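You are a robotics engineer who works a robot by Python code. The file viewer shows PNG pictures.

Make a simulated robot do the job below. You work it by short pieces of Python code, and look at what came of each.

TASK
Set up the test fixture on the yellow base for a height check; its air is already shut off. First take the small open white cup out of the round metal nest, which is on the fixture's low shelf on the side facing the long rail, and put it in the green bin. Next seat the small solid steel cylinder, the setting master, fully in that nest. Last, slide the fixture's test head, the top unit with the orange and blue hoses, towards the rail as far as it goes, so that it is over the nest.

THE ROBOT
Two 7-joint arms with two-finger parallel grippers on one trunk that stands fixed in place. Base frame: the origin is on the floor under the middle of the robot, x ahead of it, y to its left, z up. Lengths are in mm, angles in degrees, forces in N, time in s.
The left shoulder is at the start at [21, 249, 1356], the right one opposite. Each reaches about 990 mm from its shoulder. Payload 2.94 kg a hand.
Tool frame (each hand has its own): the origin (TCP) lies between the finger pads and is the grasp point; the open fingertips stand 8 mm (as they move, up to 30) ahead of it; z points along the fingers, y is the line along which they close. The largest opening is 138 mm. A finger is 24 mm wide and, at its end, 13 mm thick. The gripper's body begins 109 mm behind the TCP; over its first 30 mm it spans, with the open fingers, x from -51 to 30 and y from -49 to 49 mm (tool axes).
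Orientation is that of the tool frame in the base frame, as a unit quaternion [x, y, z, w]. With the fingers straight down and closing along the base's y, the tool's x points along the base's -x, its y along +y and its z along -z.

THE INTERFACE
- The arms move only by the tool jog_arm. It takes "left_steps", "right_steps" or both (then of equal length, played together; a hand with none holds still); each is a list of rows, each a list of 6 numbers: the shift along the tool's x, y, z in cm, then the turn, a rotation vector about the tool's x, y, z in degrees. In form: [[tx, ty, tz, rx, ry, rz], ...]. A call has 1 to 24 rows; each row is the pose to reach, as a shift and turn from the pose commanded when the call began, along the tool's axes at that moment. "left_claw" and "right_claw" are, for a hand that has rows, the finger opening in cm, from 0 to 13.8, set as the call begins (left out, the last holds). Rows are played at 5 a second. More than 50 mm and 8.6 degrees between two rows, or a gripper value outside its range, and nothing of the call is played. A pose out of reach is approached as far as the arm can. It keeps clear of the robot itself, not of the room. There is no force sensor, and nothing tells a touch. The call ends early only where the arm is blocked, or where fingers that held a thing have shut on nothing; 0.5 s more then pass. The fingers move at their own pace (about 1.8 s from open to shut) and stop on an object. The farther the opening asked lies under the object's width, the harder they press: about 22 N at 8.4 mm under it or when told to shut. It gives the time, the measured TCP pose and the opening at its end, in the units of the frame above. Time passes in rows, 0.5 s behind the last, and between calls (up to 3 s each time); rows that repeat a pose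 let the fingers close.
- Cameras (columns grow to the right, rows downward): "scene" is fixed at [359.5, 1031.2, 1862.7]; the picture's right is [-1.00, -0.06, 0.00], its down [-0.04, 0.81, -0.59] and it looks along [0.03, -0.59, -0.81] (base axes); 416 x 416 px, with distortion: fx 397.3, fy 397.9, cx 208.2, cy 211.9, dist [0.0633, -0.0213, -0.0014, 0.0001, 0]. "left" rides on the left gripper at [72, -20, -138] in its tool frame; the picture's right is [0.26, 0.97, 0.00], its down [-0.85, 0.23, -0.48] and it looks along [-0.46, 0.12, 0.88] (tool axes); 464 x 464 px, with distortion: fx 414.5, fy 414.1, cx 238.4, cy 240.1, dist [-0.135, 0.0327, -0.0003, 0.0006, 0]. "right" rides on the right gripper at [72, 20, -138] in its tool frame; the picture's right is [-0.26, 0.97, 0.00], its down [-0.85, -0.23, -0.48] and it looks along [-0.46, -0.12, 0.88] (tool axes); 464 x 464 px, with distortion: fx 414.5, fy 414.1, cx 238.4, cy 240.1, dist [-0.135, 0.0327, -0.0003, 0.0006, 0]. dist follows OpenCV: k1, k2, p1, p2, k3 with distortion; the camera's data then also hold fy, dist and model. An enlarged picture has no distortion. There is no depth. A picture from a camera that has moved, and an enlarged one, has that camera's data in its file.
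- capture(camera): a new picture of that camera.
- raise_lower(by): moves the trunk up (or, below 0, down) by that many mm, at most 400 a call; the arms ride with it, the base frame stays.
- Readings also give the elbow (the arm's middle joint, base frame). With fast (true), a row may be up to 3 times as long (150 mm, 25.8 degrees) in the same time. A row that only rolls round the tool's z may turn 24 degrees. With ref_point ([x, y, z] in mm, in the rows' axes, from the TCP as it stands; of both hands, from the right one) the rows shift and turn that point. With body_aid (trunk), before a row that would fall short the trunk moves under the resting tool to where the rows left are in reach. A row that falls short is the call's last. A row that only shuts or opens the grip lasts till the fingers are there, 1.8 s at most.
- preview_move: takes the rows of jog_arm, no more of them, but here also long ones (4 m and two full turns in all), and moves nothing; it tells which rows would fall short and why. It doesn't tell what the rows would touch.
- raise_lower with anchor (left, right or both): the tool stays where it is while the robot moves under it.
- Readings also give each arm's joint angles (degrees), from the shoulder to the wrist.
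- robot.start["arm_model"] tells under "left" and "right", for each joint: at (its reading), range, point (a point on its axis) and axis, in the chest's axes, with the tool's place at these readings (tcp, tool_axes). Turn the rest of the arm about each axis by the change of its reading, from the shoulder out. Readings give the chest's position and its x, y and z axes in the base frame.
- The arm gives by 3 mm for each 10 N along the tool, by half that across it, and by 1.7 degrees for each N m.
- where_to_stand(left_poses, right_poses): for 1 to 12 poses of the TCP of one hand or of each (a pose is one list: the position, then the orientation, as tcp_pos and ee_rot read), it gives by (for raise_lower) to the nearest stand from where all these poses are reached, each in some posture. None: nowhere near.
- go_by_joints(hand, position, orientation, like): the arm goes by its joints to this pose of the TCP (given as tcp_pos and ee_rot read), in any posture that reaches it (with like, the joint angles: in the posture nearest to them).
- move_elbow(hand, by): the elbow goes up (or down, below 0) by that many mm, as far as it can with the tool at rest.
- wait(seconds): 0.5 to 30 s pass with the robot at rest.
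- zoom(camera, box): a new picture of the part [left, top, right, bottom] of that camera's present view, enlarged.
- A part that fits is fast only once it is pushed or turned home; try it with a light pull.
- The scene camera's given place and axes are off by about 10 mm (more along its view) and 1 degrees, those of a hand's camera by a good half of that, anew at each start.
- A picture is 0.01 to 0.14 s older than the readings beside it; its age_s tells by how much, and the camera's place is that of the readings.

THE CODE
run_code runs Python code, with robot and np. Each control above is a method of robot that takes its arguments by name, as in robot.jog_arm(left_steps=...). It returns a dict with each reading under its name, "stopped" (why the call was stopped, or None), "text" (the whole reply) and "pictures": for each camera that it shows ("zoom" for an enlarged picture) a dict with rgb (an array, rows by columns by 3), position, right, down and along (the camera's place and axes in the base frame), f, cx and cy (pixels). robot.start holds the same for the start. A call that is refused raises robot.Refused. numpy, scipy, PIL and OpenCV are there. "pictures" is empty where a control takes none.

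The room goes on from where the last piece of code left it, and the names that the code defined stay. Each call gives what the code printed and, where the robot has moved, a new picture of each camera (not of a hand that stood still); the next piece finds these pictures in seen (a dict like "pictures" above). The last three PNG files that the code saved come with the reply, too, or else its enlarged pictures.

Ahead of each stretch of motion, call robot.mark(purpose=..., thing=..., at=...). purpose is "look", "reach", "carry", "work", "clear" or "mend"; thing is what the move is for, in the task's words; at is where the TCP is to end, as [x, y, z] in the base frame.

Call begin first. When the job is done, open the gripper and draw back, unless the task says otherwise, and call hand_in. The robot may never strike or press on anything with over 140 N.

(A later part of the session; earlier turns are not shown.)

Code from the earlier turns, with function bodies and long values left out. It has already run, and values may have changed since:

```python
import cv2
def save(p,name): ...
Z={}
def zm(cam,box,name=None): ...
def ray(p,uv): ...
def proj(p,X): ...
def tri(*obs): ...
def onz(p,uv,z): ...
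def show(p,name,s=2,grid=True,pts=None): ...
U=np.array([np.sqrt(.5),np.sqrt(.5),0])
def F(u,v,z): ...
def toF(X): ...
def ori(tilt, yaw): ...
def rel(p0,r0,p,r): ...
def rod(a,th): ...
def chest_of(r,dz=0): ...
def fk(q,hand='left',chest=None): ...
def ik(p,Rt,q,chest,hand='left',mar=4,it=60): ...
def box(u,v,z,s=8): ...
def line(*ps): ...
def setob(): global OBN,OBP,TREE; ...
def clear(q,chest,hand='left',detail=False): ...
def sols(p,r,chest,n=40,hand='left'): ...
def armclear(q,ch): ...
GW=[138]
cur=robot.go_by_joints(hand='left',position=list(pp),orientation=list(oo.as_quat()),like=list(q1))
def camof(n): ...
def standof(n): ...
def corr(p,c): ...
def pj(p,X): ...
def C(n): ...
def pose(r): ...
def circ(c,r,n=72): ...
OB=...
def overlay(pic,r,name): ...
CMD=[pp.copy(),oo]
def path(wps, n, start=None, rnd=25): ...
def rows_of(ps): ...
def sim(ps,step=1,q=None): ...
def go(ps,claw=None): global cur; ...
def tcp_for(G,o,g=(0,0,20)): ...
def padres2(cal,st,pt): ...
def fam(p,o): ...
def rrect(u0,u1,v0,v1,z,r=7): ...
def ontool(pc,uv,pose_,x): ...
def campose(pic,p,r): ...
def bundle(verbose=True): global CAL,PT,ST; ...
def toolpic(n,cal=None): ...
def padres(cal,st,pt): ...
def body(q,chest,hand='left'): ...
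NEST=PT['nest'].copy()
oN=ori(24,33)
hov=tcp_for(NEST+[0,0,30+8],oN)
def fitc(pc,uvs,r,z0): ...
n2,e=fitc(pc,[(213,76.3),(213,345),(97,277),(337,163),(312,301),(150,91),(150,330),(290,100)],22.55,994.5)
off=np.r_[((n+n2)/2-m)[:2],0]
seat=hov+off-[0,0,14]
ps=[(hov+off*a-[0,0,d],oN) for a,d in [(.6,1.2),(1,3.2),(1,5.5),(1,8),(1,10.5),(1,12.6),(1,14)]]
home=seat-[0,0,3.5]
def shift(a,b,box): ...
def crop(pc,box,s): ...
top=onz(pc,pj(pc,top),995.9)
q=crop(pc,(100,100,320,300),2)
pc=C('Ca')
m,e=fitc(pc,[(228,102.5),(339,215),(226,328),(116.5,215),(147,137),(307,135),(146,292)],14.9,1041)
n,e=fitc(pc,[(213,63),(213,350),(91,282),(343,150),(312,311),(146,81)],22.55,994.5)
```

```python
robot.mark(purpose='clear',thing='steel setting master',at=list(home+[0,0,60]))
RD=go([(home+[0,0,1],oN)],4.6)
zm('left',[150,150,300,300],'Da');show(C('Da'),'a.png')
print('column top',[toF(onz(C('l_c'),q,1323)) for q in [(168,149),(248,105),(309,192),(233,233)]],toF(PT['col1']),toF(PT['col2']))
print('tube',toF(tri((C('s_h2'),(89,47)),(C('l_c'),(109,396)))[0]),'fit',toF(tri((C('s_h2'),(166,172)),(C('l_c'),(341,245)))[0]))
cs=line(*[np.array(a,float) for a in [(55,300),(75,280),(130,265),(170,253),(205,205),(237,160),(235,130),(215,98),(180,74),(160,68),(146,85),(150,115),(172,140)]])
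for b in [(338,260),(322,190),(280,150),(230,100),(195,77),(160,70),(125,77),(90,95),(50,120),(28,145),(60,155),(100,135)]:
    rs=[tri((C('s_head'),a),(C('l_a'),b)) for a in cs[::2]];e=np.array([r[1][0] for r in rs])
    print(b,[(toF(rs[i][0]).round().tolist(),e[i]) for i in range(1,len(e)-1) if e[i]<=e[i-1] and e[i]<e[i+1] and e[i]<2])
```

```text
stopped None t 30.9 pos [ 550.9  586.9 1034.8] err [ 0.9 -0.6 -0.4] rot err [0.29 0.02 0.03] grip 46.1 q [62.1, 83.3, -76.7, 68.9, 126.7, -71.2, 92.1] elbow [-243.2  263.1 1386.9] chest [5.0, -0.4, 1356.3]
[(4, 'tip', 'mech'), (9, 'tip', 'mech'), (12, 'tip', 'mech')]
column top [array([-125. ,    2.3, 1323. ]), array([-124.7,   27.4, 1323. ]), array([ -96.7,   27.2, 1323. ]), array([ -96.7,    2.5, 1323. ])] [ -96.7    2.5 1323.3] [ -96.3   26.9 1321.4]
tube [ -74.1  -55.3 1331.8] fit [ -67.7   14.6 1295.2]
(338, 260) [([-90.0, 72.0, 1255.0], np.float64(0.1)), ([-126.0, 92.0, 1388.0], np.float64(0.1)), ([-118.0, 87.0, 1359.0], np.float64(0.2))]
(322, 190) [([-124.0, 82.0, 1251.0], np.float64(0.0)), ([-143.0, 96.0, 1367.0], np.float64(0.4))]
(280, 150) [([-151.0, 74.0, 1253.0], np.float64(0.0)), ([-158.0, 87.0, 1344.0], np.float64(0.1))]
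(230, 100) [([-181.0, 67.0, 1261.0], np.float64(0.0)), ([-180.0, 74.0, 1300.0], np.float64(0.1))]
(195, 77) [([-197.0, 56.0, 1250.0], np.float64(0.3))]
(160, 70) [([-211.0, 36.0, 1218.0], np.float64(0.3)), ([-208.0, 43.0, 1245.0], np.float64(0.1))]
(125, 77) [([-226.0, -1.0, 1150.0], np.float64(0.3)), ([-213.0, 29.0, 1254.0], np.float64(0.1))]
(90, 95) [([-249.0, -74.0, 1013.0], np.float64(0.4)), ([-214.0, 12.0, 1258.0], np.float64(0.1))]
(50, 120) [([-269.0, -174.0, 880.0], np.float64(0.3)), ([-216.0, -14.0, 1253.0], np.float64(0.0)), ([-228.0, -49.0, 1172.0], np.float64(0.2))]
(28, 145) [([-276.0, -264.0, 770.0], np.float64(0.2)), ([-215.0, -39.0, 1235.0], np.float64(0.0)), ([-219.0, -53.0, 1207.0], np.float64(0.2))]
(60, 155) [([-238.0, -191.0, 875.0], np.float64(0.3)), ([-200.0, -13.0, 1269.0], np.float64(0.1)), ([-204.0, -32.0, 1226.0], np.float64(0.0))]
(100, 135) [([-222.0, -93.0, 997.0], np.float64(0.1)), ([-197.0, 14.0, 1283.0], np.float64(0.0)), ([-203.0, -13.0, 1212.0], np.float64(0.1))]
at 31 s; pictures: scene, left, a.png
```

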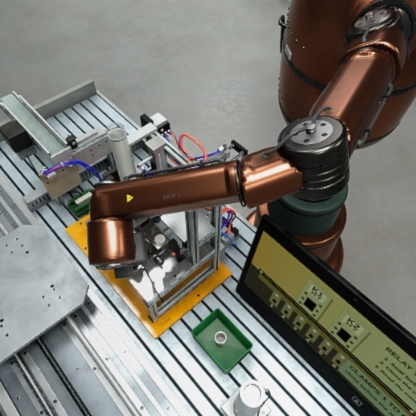

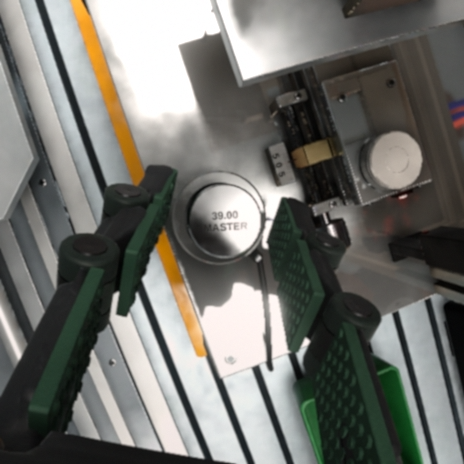

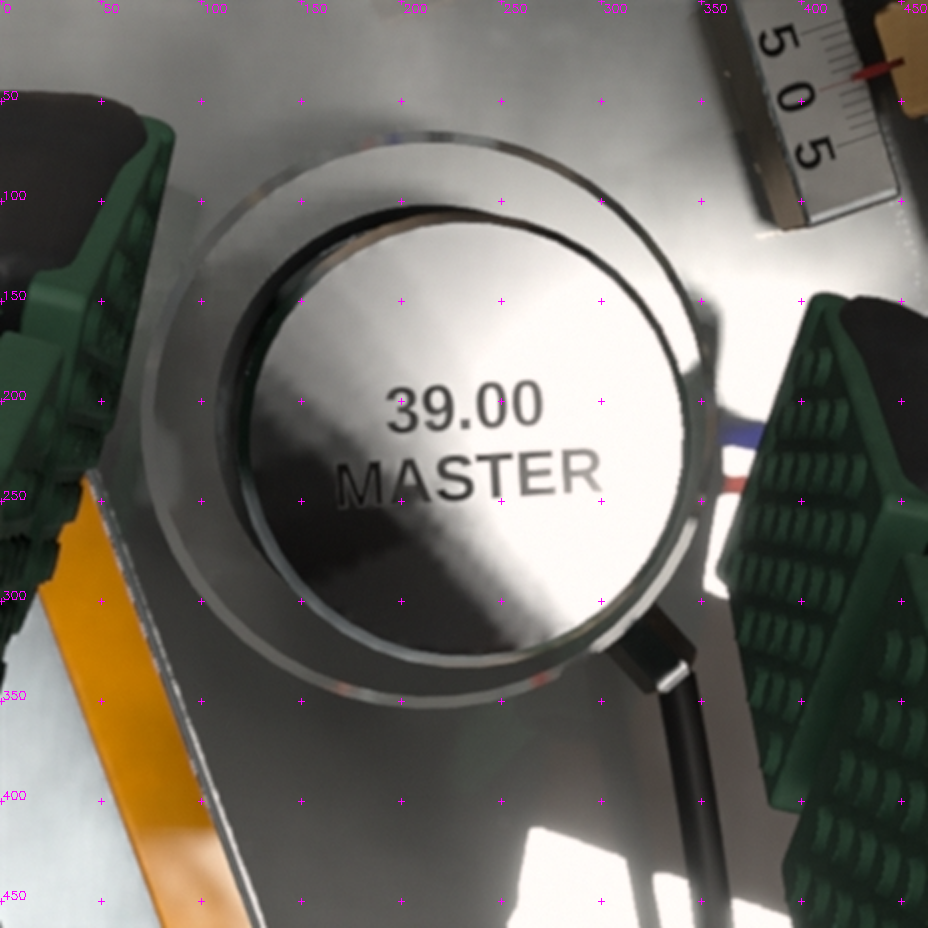

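```python
OB['hose']=line(F(-90,45,1185),F(-63,60,1245),F(-90,72,1260),F(-124,85,1257),F(-181,67,1266),F(-208,43,1260),F(-215,-39,1255))
OB['col']=np.vstack([box((-125,-96.7),(2.4,27.3),(1200,1323),3),line(F(-96,15,1300),F(-64,15,1298),F(-70,40,1290))]);OB['tube']=box((-92,-56),(-73,-37),(1060,1333));OB['master']=np.vstack([circ([*NEST[:2],z],15,30) for z in range(996,1028,4)]);setob()
GW[0]=46
oP=ori(-15,90)
# contact edge: tool (-11.5,0,30)
E=(-11.5,0,30);ZP=1305
def pushpose(u): return tcp_for(F(u,14.8,ZP),oP,E)
w=[(CMD[0]+[0,0,45],oN),(F(35,60,1190),ori(22,40)),(F(15,85,1340),ori(5,60)),(F(-110,55,1400),ori(-12,85)),(F(-165,16,1385),oP),(pushpose(-152)+[0,0,8],oP)]
ps=path(w,24,rnd=40);q=sim(ps)
print('max step',max(np.linalg.norm(a[0]-b[0]) for a,b in zip(ps,ps[1:])),max(np.degrees((a[1].inv()*b[1]).magnitude()) for a,b in zip(ps,ps[1:])))
GW[0]=0;sim([(pushpose(u),oP) for u in(-130,-80,-35)],q=q)
print(robot.preview_move(left_steps=rows_of(ps[1:]+[(pushpose(-30),oP)]))['text'])
```

```text
0 [   2.5   22.3 1040.1] [ 62.  83. -77.  68. 127. -72.  92.] [(3, 'tip', 'mech'), (7, 'tip', 'master')]
1 [   2.5   22.3 1050.4] [ 63.  84. -76.  69. 127. -73.  92.] [(7, 'tip', 'master'), (8, 'tip', 'mech')]
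2 [   3.3   23.2 1065.8] [ 64.  85. -76.  69. 127. -74.  93.] [(14, 'tip', 'master'), (15, 'tip', 'master')]
3 [   6.5   26.9 1086. ] [ 66.  86. -76.  69. 127. -77.  92.] [(32, 'knuckle', 'head'), (33, 'tip', 'master')]
4 [  11.7   33.  1110.8] [ 68.  86. -75.  67. 126. -80.  91.] [(38, 'knuckle', 'head'), (39, 'tip', 'head')]
5 [  20.1   42.7 1139.7] [ 70.  86. -74.  64. 125. -86.  89.] [(46, 'tip', 'head'), (50, 'tip', 'head')]
6 [  27.9   52.6 1169.6] [ 73.  85. -74.  60. 124. -91.  87.] [(58, 'tip', 'head'), (61, 'tip', 'head')]
7 [  31.1   60.7 1200.3] [ 76.  85. -73.  58. 121. -95.  85.] [(64, 'knuckle', 'hose'), (67, 'tip', 'head')]
8 [  29.4   67.  1231.9] [ 80.  86. -73.  60. 118. -98.  83.] [(59, 'knuckle', 'hose'), (65, 'tip', 'hose')]
9 [  25.2   72.3 1263.8] [  83.   88.  -73.   63.  114. -101.   82.] [(59, 'tip', 'hose'), (61, 'tip', 'hose')]
10 [  20.9   77.6 1295.8] [  87.   89.  -73.   66.  111. -104.   80.] [(66, 'tip', 'hose'), (67, 'tip', 'hose')]
11 [  12.4   80.9 1324.6] [  90.   90.  -72.   70.  108. -107.   79.] [(79, 'tip', 'col'), (80, 'tip', 'hose')]
12 [  -5.2   79.5 1346.7] [  92.   93.  -71.   77.  107. -108.   79.] [(70, 'tip', 'col'), (71, 'tip', 'col')]
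13 [ -31.5   73.8 1362.3] [  93.   97.  -70.   87.  106. -108.   80.] [(54, 'tip', 'col'), (55, 'tip', 'col')]
14 [ -60.3   66.9 1376.1] [  94.  100.  -69.   97.  106. -107.   80.] [(43, 'tip', 'col'), (43, 'tip', 'col')]
15 [ -88.9   59.2 1388.5] [  96.  102.  -67.  105.  106. -107.   80.] [(35, 'tip', 'col'), (35, 'tip', 'col')]
16 [-115.1   48.2 1393.6] [  97.  103.  -66.  111.  106. -107.   81.] [(39, 'tip', 'col'), (39, 'tip', 'col')]
17 [-137.    35.7 1391.8] [  98.  104.  -65.  116.  107. -106.   83.] [(39, 'tip', 'col'), (39, 'tip', 'col')]
18 [-151.9   25.7 1382.8] [  98.  104.  -65.  120.  107. -105.   85.] [(34, 'tip', 'col'), (35, 'tip', 'col')]
19 [-161.4   19.5 1371.8] [  97.  104.  -66.  123.  107. -103.   87.] [(30, 'tip', 'col'), (32, 'tip', 'col')]
20 [-168.    15.4 1361.8] [  97.  105.  -66.  125.  106. -102.   88.] [(30, 'tip', 'col'), (31, 'tip', 'col')]
21 [-169.4   15.1 1350.4] [  96.  105.  -67.  127.  106. -100.   88.] [(29, 'tip', 'col'), (29, 'tip', 'col')]
22 [-170.4   14.9 1342.8] [ 95. 105. -67. 128. 105. -99.  89.] [(29, 'tip', 'col'), (29, 'tip', 'col')]
23 [-170.9   14.8 1339. ] [ 95. 106. -67. 128. 105. -99.  89.] [(30, 'tip', 'col'), (30, 'tip', 'col')]
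max step 32.67124265722974 6.945022388377878
0 [-148.9   14.8 1331. ] [ 93. 105. -69. 125. 102. -97.  86.] [(5, 'tip', 'col'), (5, 'tip', 'col')]
1 [ -98.9   14.8 1331. ] [ 92. 102. -70. 116.  99. -96.  80.] [(-3, 'tip', 'col'), (-3, 'tip', 'col')]
2 [ -53.9   14.8 1331. ] [ 91.  99. -71. 108.  97. -96.  74.] [(6, 'tip', 'col'), (7, 'tip', 'col')]
every row is in reach
at 31 s; pictures: scene
```

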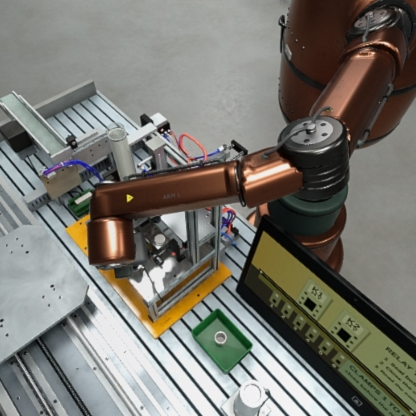

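```python
robot.mark(purpose='reach',thing='test head',at=list(pushpose(-125)))
RE=go(ps)
if cur['stopped'] is None:
    zm('left',[100,150,400,450],'Ea');zm('scene',[113,238,153,278],'s_seat');zm('scene',[100,110,260,270],'s_E')
    colp=line(*[F(u,v,1323) for u,v in [(-125,2.4),(-125,27.3),(-96.7,27.3),(-96.7,2.4),(-125,2.4)]])
    show(C('Ea'),'a.png',pts=colp);show(C('s_seat'),'b.png',pts=np.vstack([circ(top+[0,0,31],14.3),circ(top,16.7)]));show(C('s_E'),'c.png')
```

```text
stopped None t 36.0 pos [ 431.3  460.3 1340.9] err [-1.4  0.7  1.9] rot err [-0.06  0.17 -0.03] grip 46.1 q [92.8, 105.3, -64.5, 127.7, 105.2, -99.4, 89.0] elbow [-317.6  355.5 1501.1] chest [5.3, -0.3, 1354.1]
[(30, 'tip', 'col'), (31, 'tip', 'col'), (34, 'tip', 'col')]
at 36 s; pictures: scene, left, a.png, b.png, c.png
```

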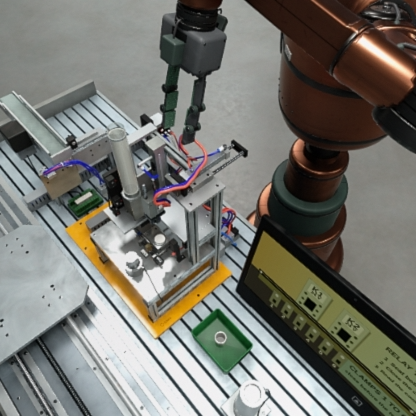

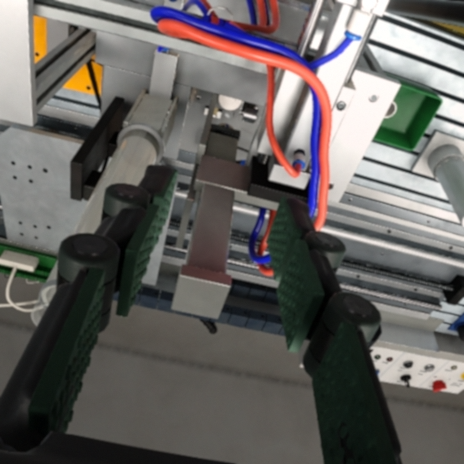

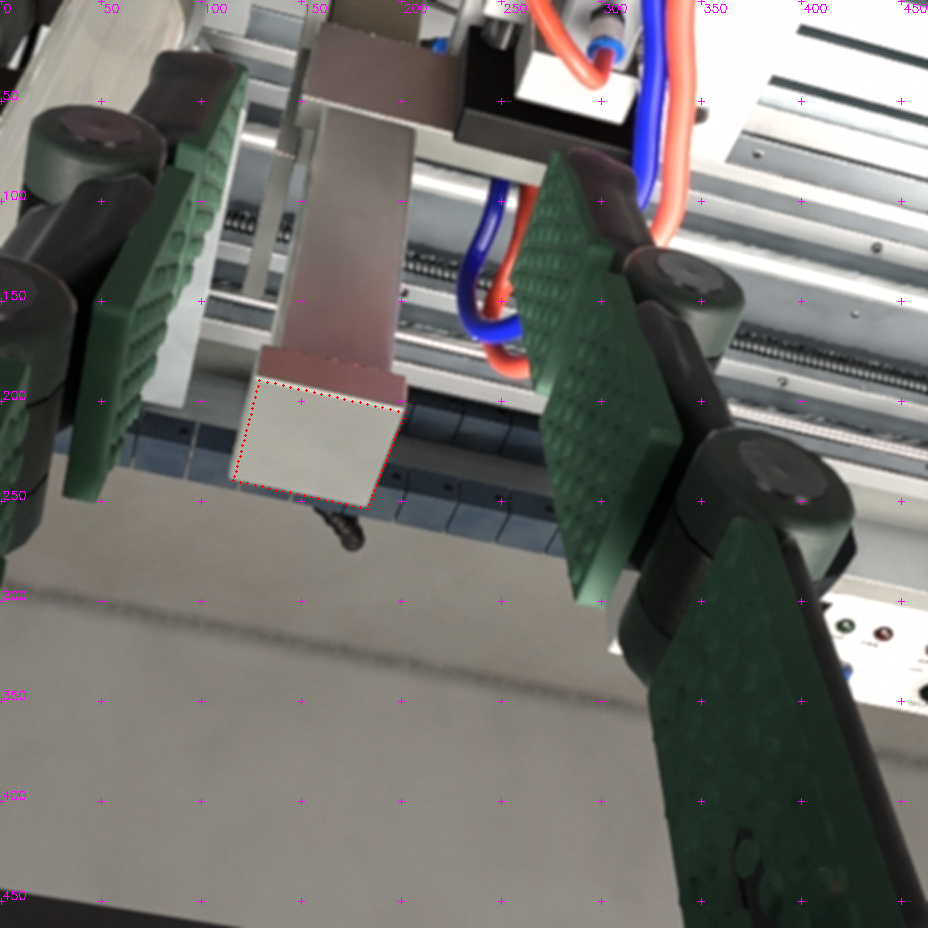

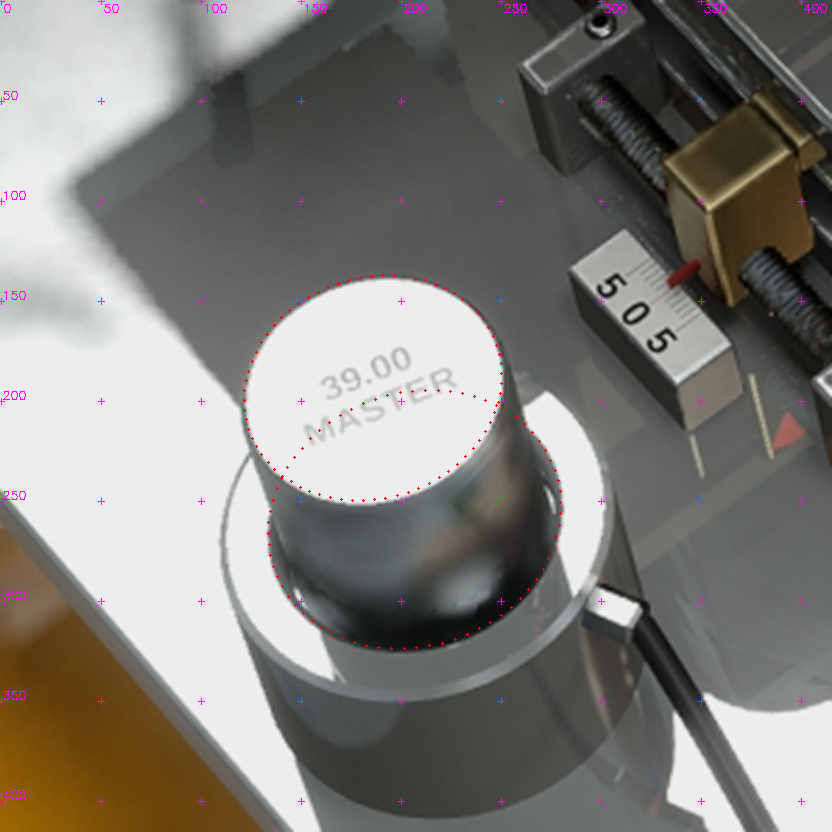

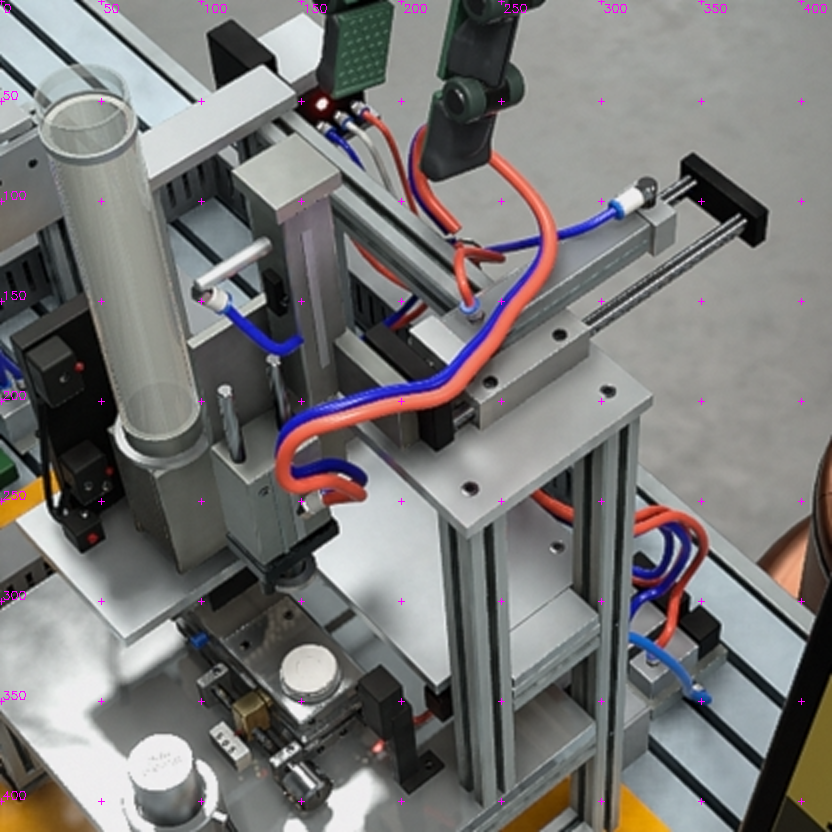

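```python
for z in (1210,1215): print('rod',toF(onz(C('s_E'),(296,163),z)),toF(onz(C('s_E'),(371,110),z)))
print('lid',toF(tri((C('s_n'),(247,203)),(C('1head'),(128,251)),(C('Ab'),(375,277)))[0]),'nest',toF(NEST))
for z in (1100,1110,1120): print('probe',z,toF(onz(C('s_1g'),(277,82),z)))
print('head front',toF(PT['headc']))
zm('scene',[120,135,200,215],'s_h0');zm('scene',[195,130,255,190],'s_r0')
show(C('s_h0'),'a.png');show(C('s_r0'),'b.png')
```

```text
rod [-209.7   68.5 1210. ] [-296.3   67.2 1210. ]
rod [-206.7   71.6 1215. ] [-292.6   70.4 1215. ]
lid [ -83.3   15.  1018.3] nest [ -1.1  14.4 995.4]
probe 1100 [ -84.8   15.8 1100. ]
probe 1110 [ -81.3   21.8 1110. ]
probe 1120 [ -77.9   27.9 1120. ]
head front [ -65.9   25.9 1190. ]
at 36 s; pictures: a.png, b.png
```

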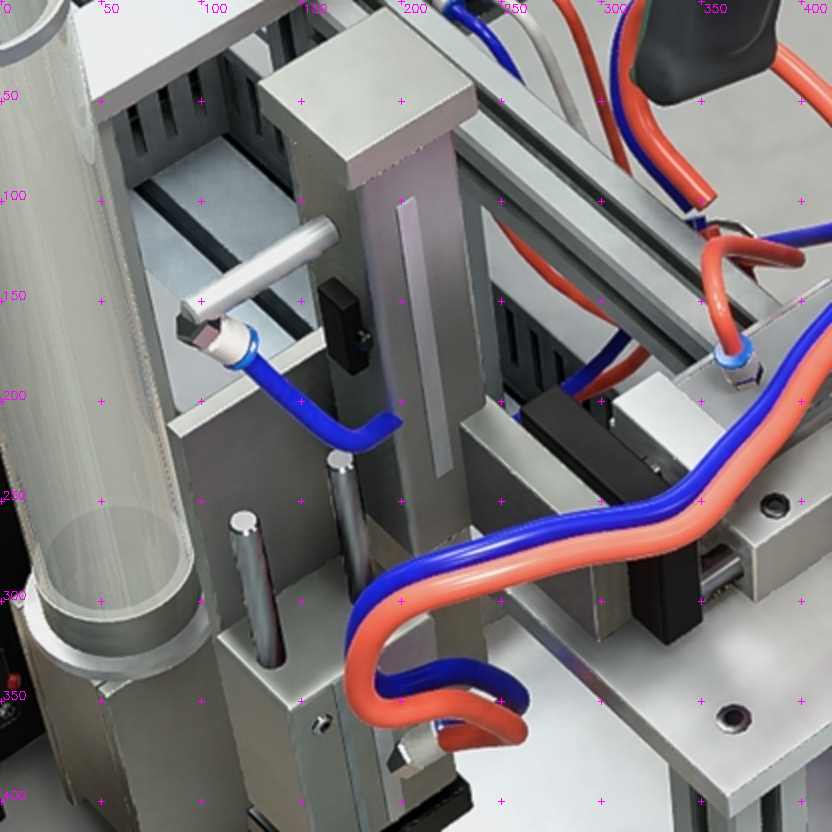

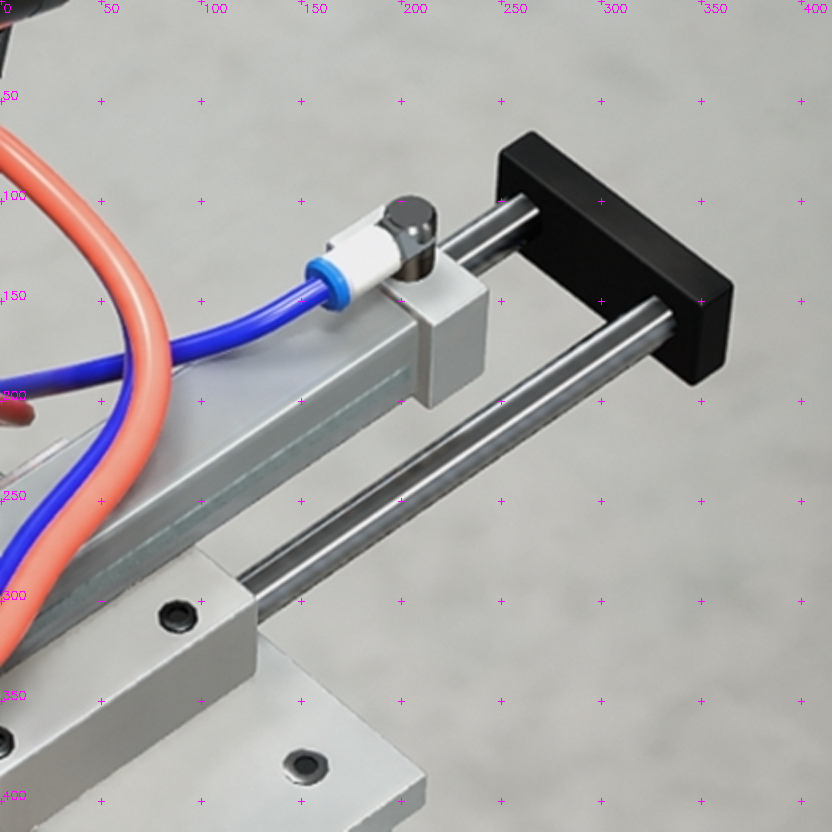

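```python
robot.mark(purpose='work',thing='test head, slid towards the rail',at=list(pushpose(-39)))
ps=path([(pushpose(-133),oP),(pushpose(-39),oP)],19,rnd=8)
RF=go(ps,0)
zm('left',[100,150,400,450],'Fa');zm('scene',[80,120,250,290],'s_F');zm('scene',[195,130,255,190],'s_r1')
show(C('Fa'),'a.png',pts=colp+82*U);show(C('s_F'),'b.png',pts=colp+82*U);show(C('s_r1'),'c.png')
```

```text
stopped None t 40.4 pos [ 512.   537.7 1330.6] err [-0.6 -1.8 -0.4] rot err [-0.1   0.28 -0.03] grip 0.1 q [90.5, 99.1, -70.5, 108.7, 97.3, -96.1, 74.7] elbow [-294.5  321.8 1495.8] chest [4.0, 0.4, 1355.9]
[(2, 'tip', 'col'), (3, 'tip', 'col'), (5, 'tip', 'col')]
at 40 s; pictures: scene, left, a.png, b.png, c.png
```

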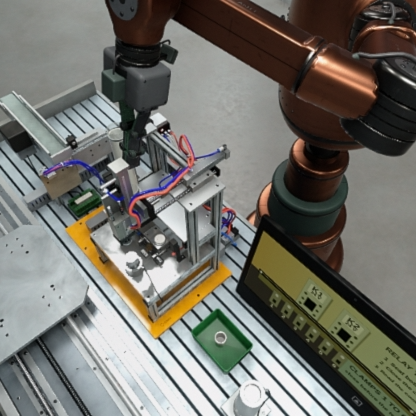

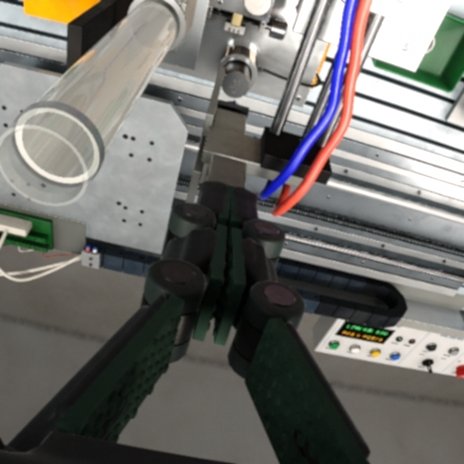

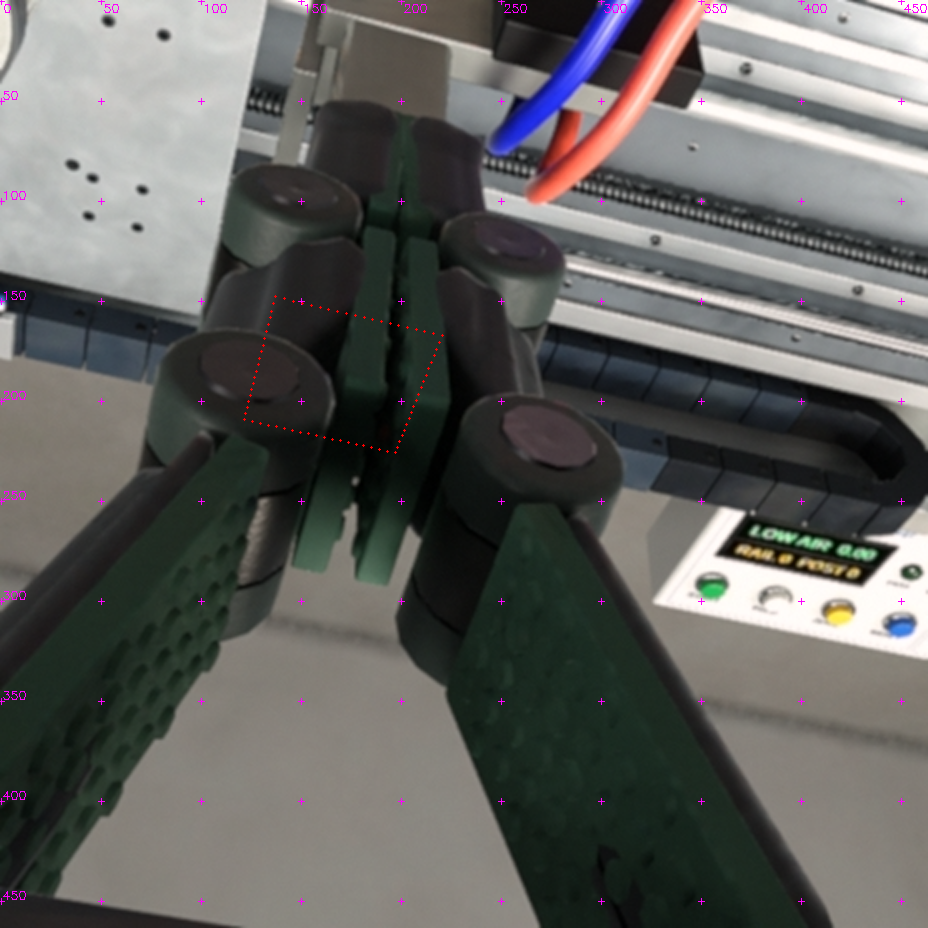

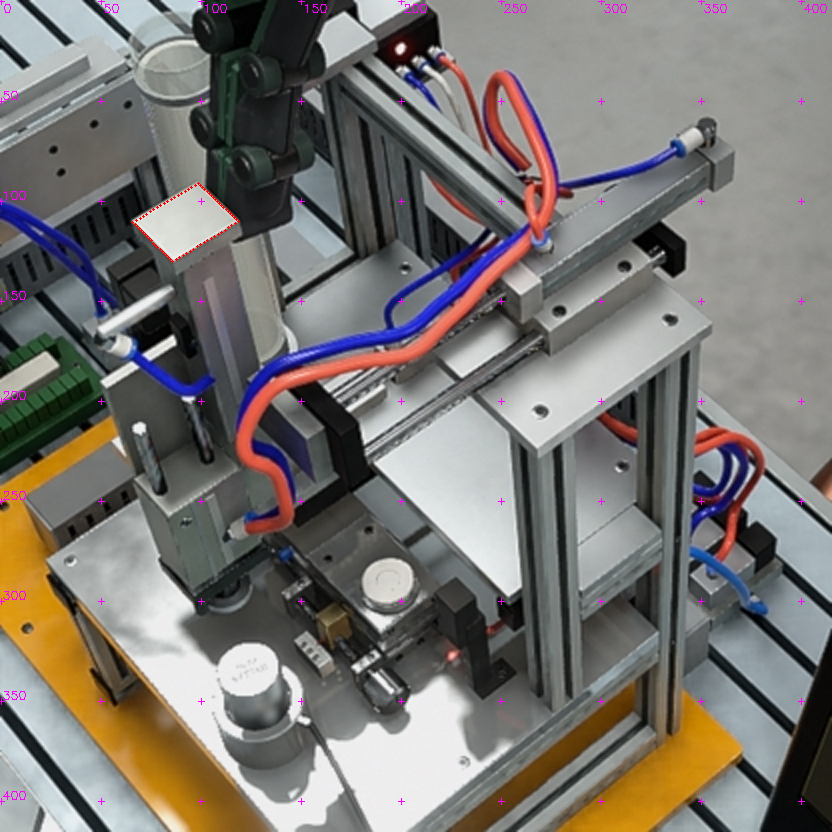

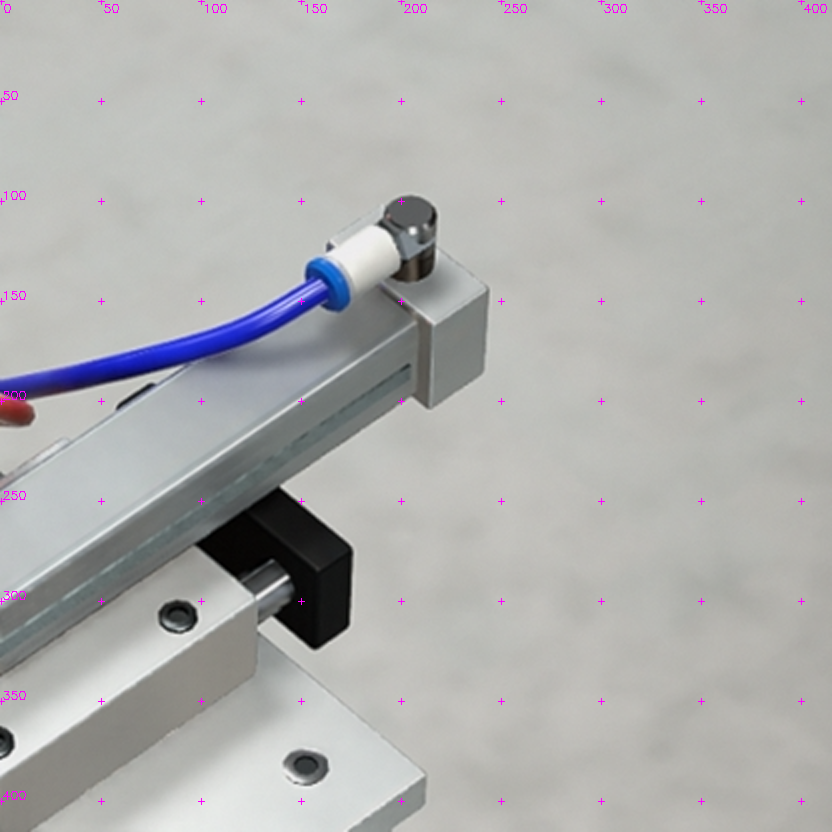

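```python
robot.mark(purpose='work',thing='test head, slid towards the rail',at=list(pushpose(-35.5)))
RG=go([(pushpose(-37),oP),(pushpose(-35.5),oP)])
zm('scene',[195,130,255,190],'s_r2');show(C('s_r2'),'c.png')
print('plate',shift('s_r1','s_r2',(148,255,190,330)),'fixed',shift('s_r1','s_r2',(130,360,180,405)))
print(toF(onz(C('s_r0'),(366,142),1222)),toF(onz(C('s_r1'),(176,274),1222)))
```

```text
stopped None t 41.1 pos [ 511.6  537.8 1331.9] err [-3.5 -4.2  0.9] rot err [-0.3   0.46 -0.07] grip 0.1 q [90.4, 98.9, -70.5, 108.0, 97.4, -96.1, 74.2] elbow [-293.6  317.6 1493.1] chest [3.5, 0.1, 1355.6]
[(3, 'tip', 'col'), (3, 'tip', 'col'), (6, 'tip', 'col')]
plate (-3.75, 2.75, 1.0) fixed (0.0, 0.0, 1.0)
[-299.7   77.9 1222. ] [-218.4   78.3 1222. ]
at 41 s; pictures: scene, c.png
```

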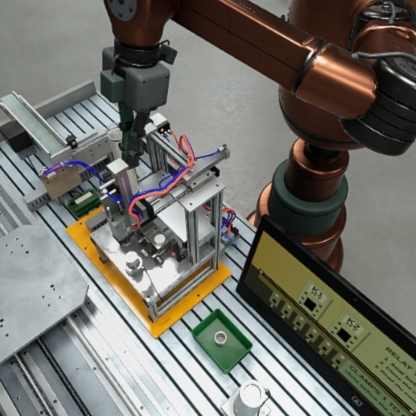

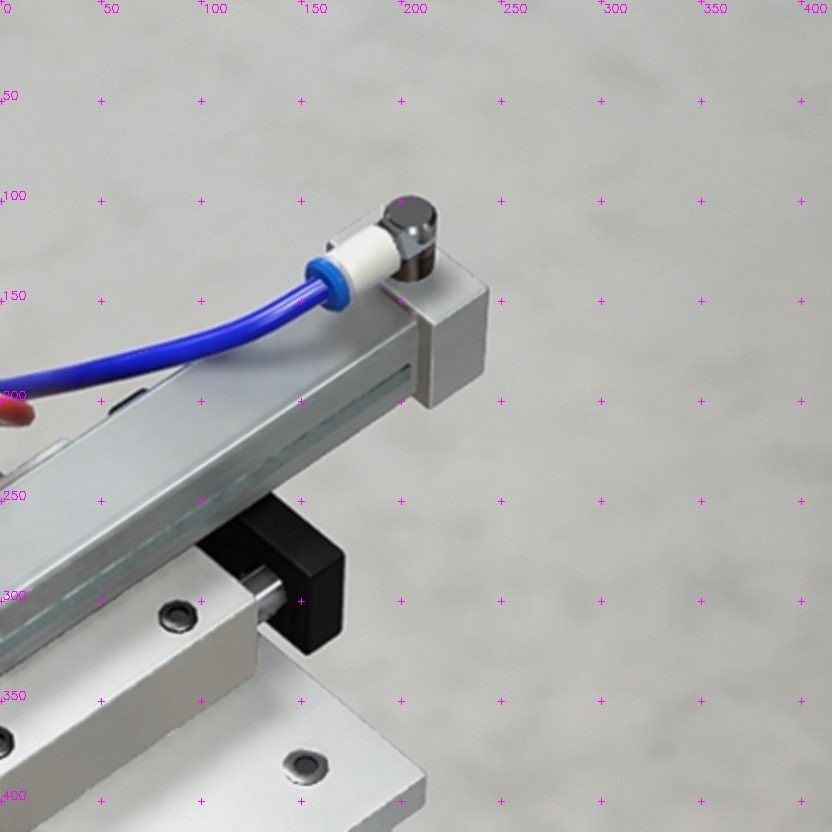

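```python
RH=go([(pushpose(-33.5),oP)])
zm('scene',[195,130,255,190],'s_r3')
print('plate',shift('s_r2','s_r3',(145,258,187,333)),'fixed',shift('s_r0','s_r3',(130,360,180,405)))
```

```text
stopped None t 41.8 pos [ 511.6  537.9 1332. ] err [-4.9 -5.5  1. ] rot err [-0.32  0.59 -0.32] grip 0.1 q [90.4, 98.7, -70.5, 107.6, 97.5, -96.2, 73.9] elbow [-291.2  319.6 1492.4] chest [3.0, -0.4, 1355.6]
[(3, 'tip', 'col'), (4, 'tip', 'col'), (6, 'tip', 'col')]
plate (0.0, 0.0, 1.0) fixed (0.0, 0.0, 0.99)
at 42 s; pictures: scene, 120_zoom.png
```

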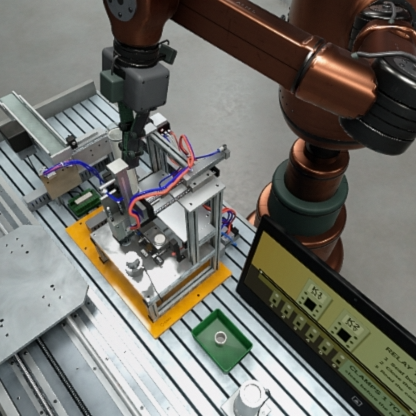

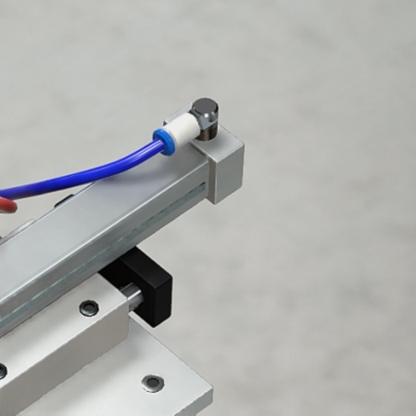

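```python
oE=ori(-25,90);endp=F(-130,60,1440)
robot.mark(purpose='clear',thing='test head',at=list(endp))
a=path([(pushpose(-55),oP),(pushpose(-68)+[0,0,35],oP)],5,rnd=10)
b=path([(endp,oE)],8,start=list(a[-1]))
GW[0]=100;sim(b,3)
pv=robot.preview_move(left_steps=rows_of(a+b))['text'];print(pv)
go(a)
if pv.startswith('every'): go(path([(endp,oE)],8),10)
zm('scene',[195,130,255,190],'s_r4');print('plate',shift('s_r3','s_r4',(145,258,187,333)))
zm('scene',[113,238,153,278],'s_seat2');print('master',shift('s_seat','s_seat2',(115,130,260,260)))
zm('scene',[160,295,260,395],'s_b2');print('bin',shift('s_b','s_b2',(210,50,270,100)))
show(zm('scene',[60,110,280,380]),'a.png',grid=False);show(C('s_seat2'),'b.png',grid=False,pts=circ(top+[0,0,31],14.3))
zm('scene',[100,205,170,280],'s_fin');show(C('s_fin'),'c.png',grid=False,pts=line(top+[0,0,31],top+[0,0,104]))
```

```text
0 [ -89.2   17.2 1370. ] [  94.  100.  -68.  111.  100. -101.   77.] [(20, 'tip', 'tube'), (20, 'tip', 'tube')]
3 [-109.8   38.8 1405.3] [  97.  104.  -65.  116.  100. -104.   79.] [(61, 'tip', 'tube'), (63, 'tip', 'tube')]
6 [-128.3   58.2 1437. ] [ 100.  107.  -63.  120.   99. -107.   79.] [(96, 'tip', 'col'), (96, 'tip', 'col')]
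7 [-130.   60. 1440.] [ 100.  107.  -63.  121.   99. -107.   79.] [(99, 'tip', 'col'), (99, 'tip', 'col')]
every row is in reach
stopped None t 43.2 pos [ 492.4  519.5 1365.6] err [ 0.3  0.5 -0.4] rot err [ 0.05  0.22 -0.02] grip 0.1 q [93.3, 99.7, -67.2, 110.8, 100.1, -101.1, 77.2] elbow [-298.8  322.1 1501.1] chest [4.8, 0.2, 1355.7]
[(13, 'tip', 'col'), (13, 'tip', 'col'), (13, 'tip', 'col')]
stopped None t 45.3 pos [ 428.8  520.1 1439.8] err [-0.8 -0.4 -0.2] rot err [ 0.03  0.01 -0.06] grip 99.7 q [98.6, 107.6, -60.3, 121.1, 99.9, -107.6, 79.6] elbow [-328.4  364.4 1507.6] chest [5.0, 0.4, 1355.7]
[(99, 'tip', 'col'), (99, 'tip', 'col'), (106, 'tip', 'col')]
plate (0.0, 0.0, 1.0)
master (0.0, 0.0, 0.99)
bin (0.0, 0.0, 1.0)
at 45 s; pictures: scene, left, a.png, b.png, c.png
```

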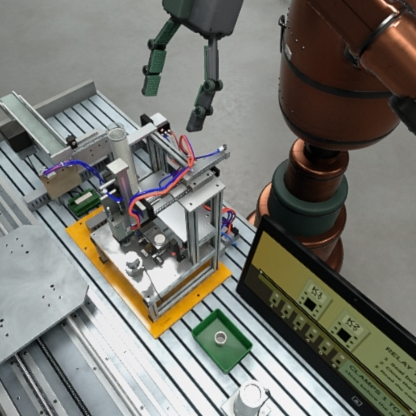

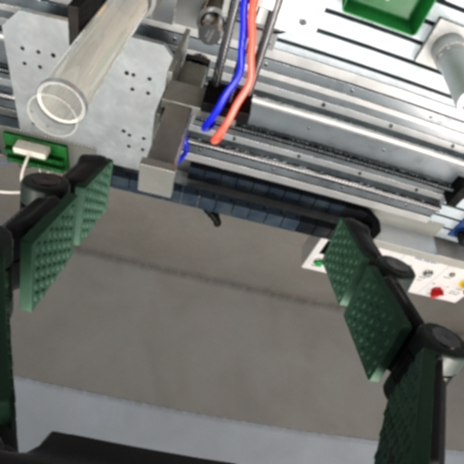

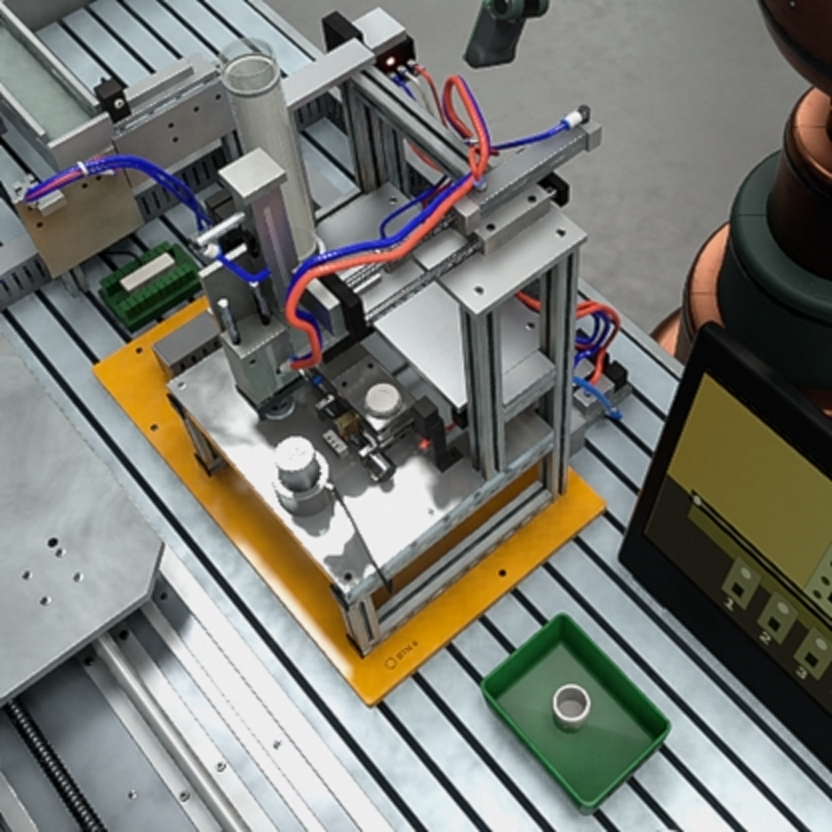

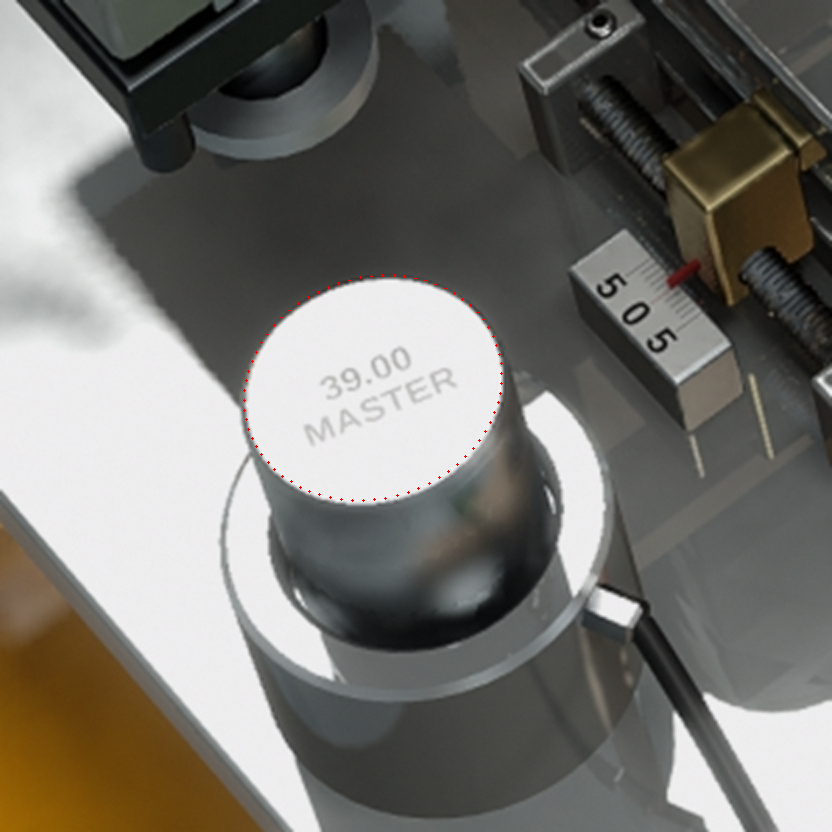

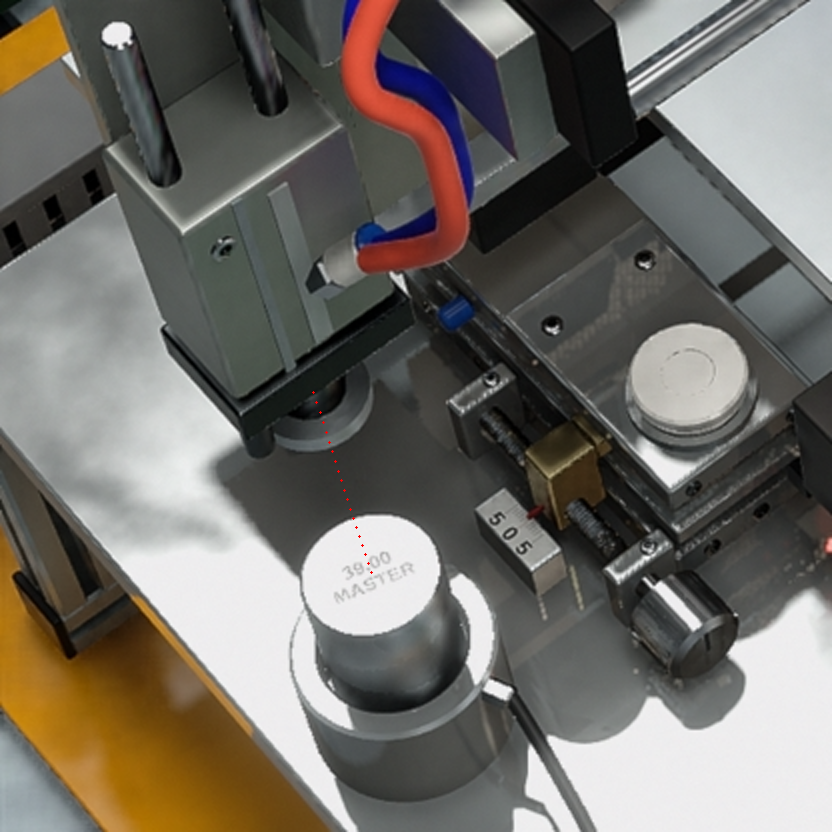

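Request:
hand_in()

```text
Handed in.
```

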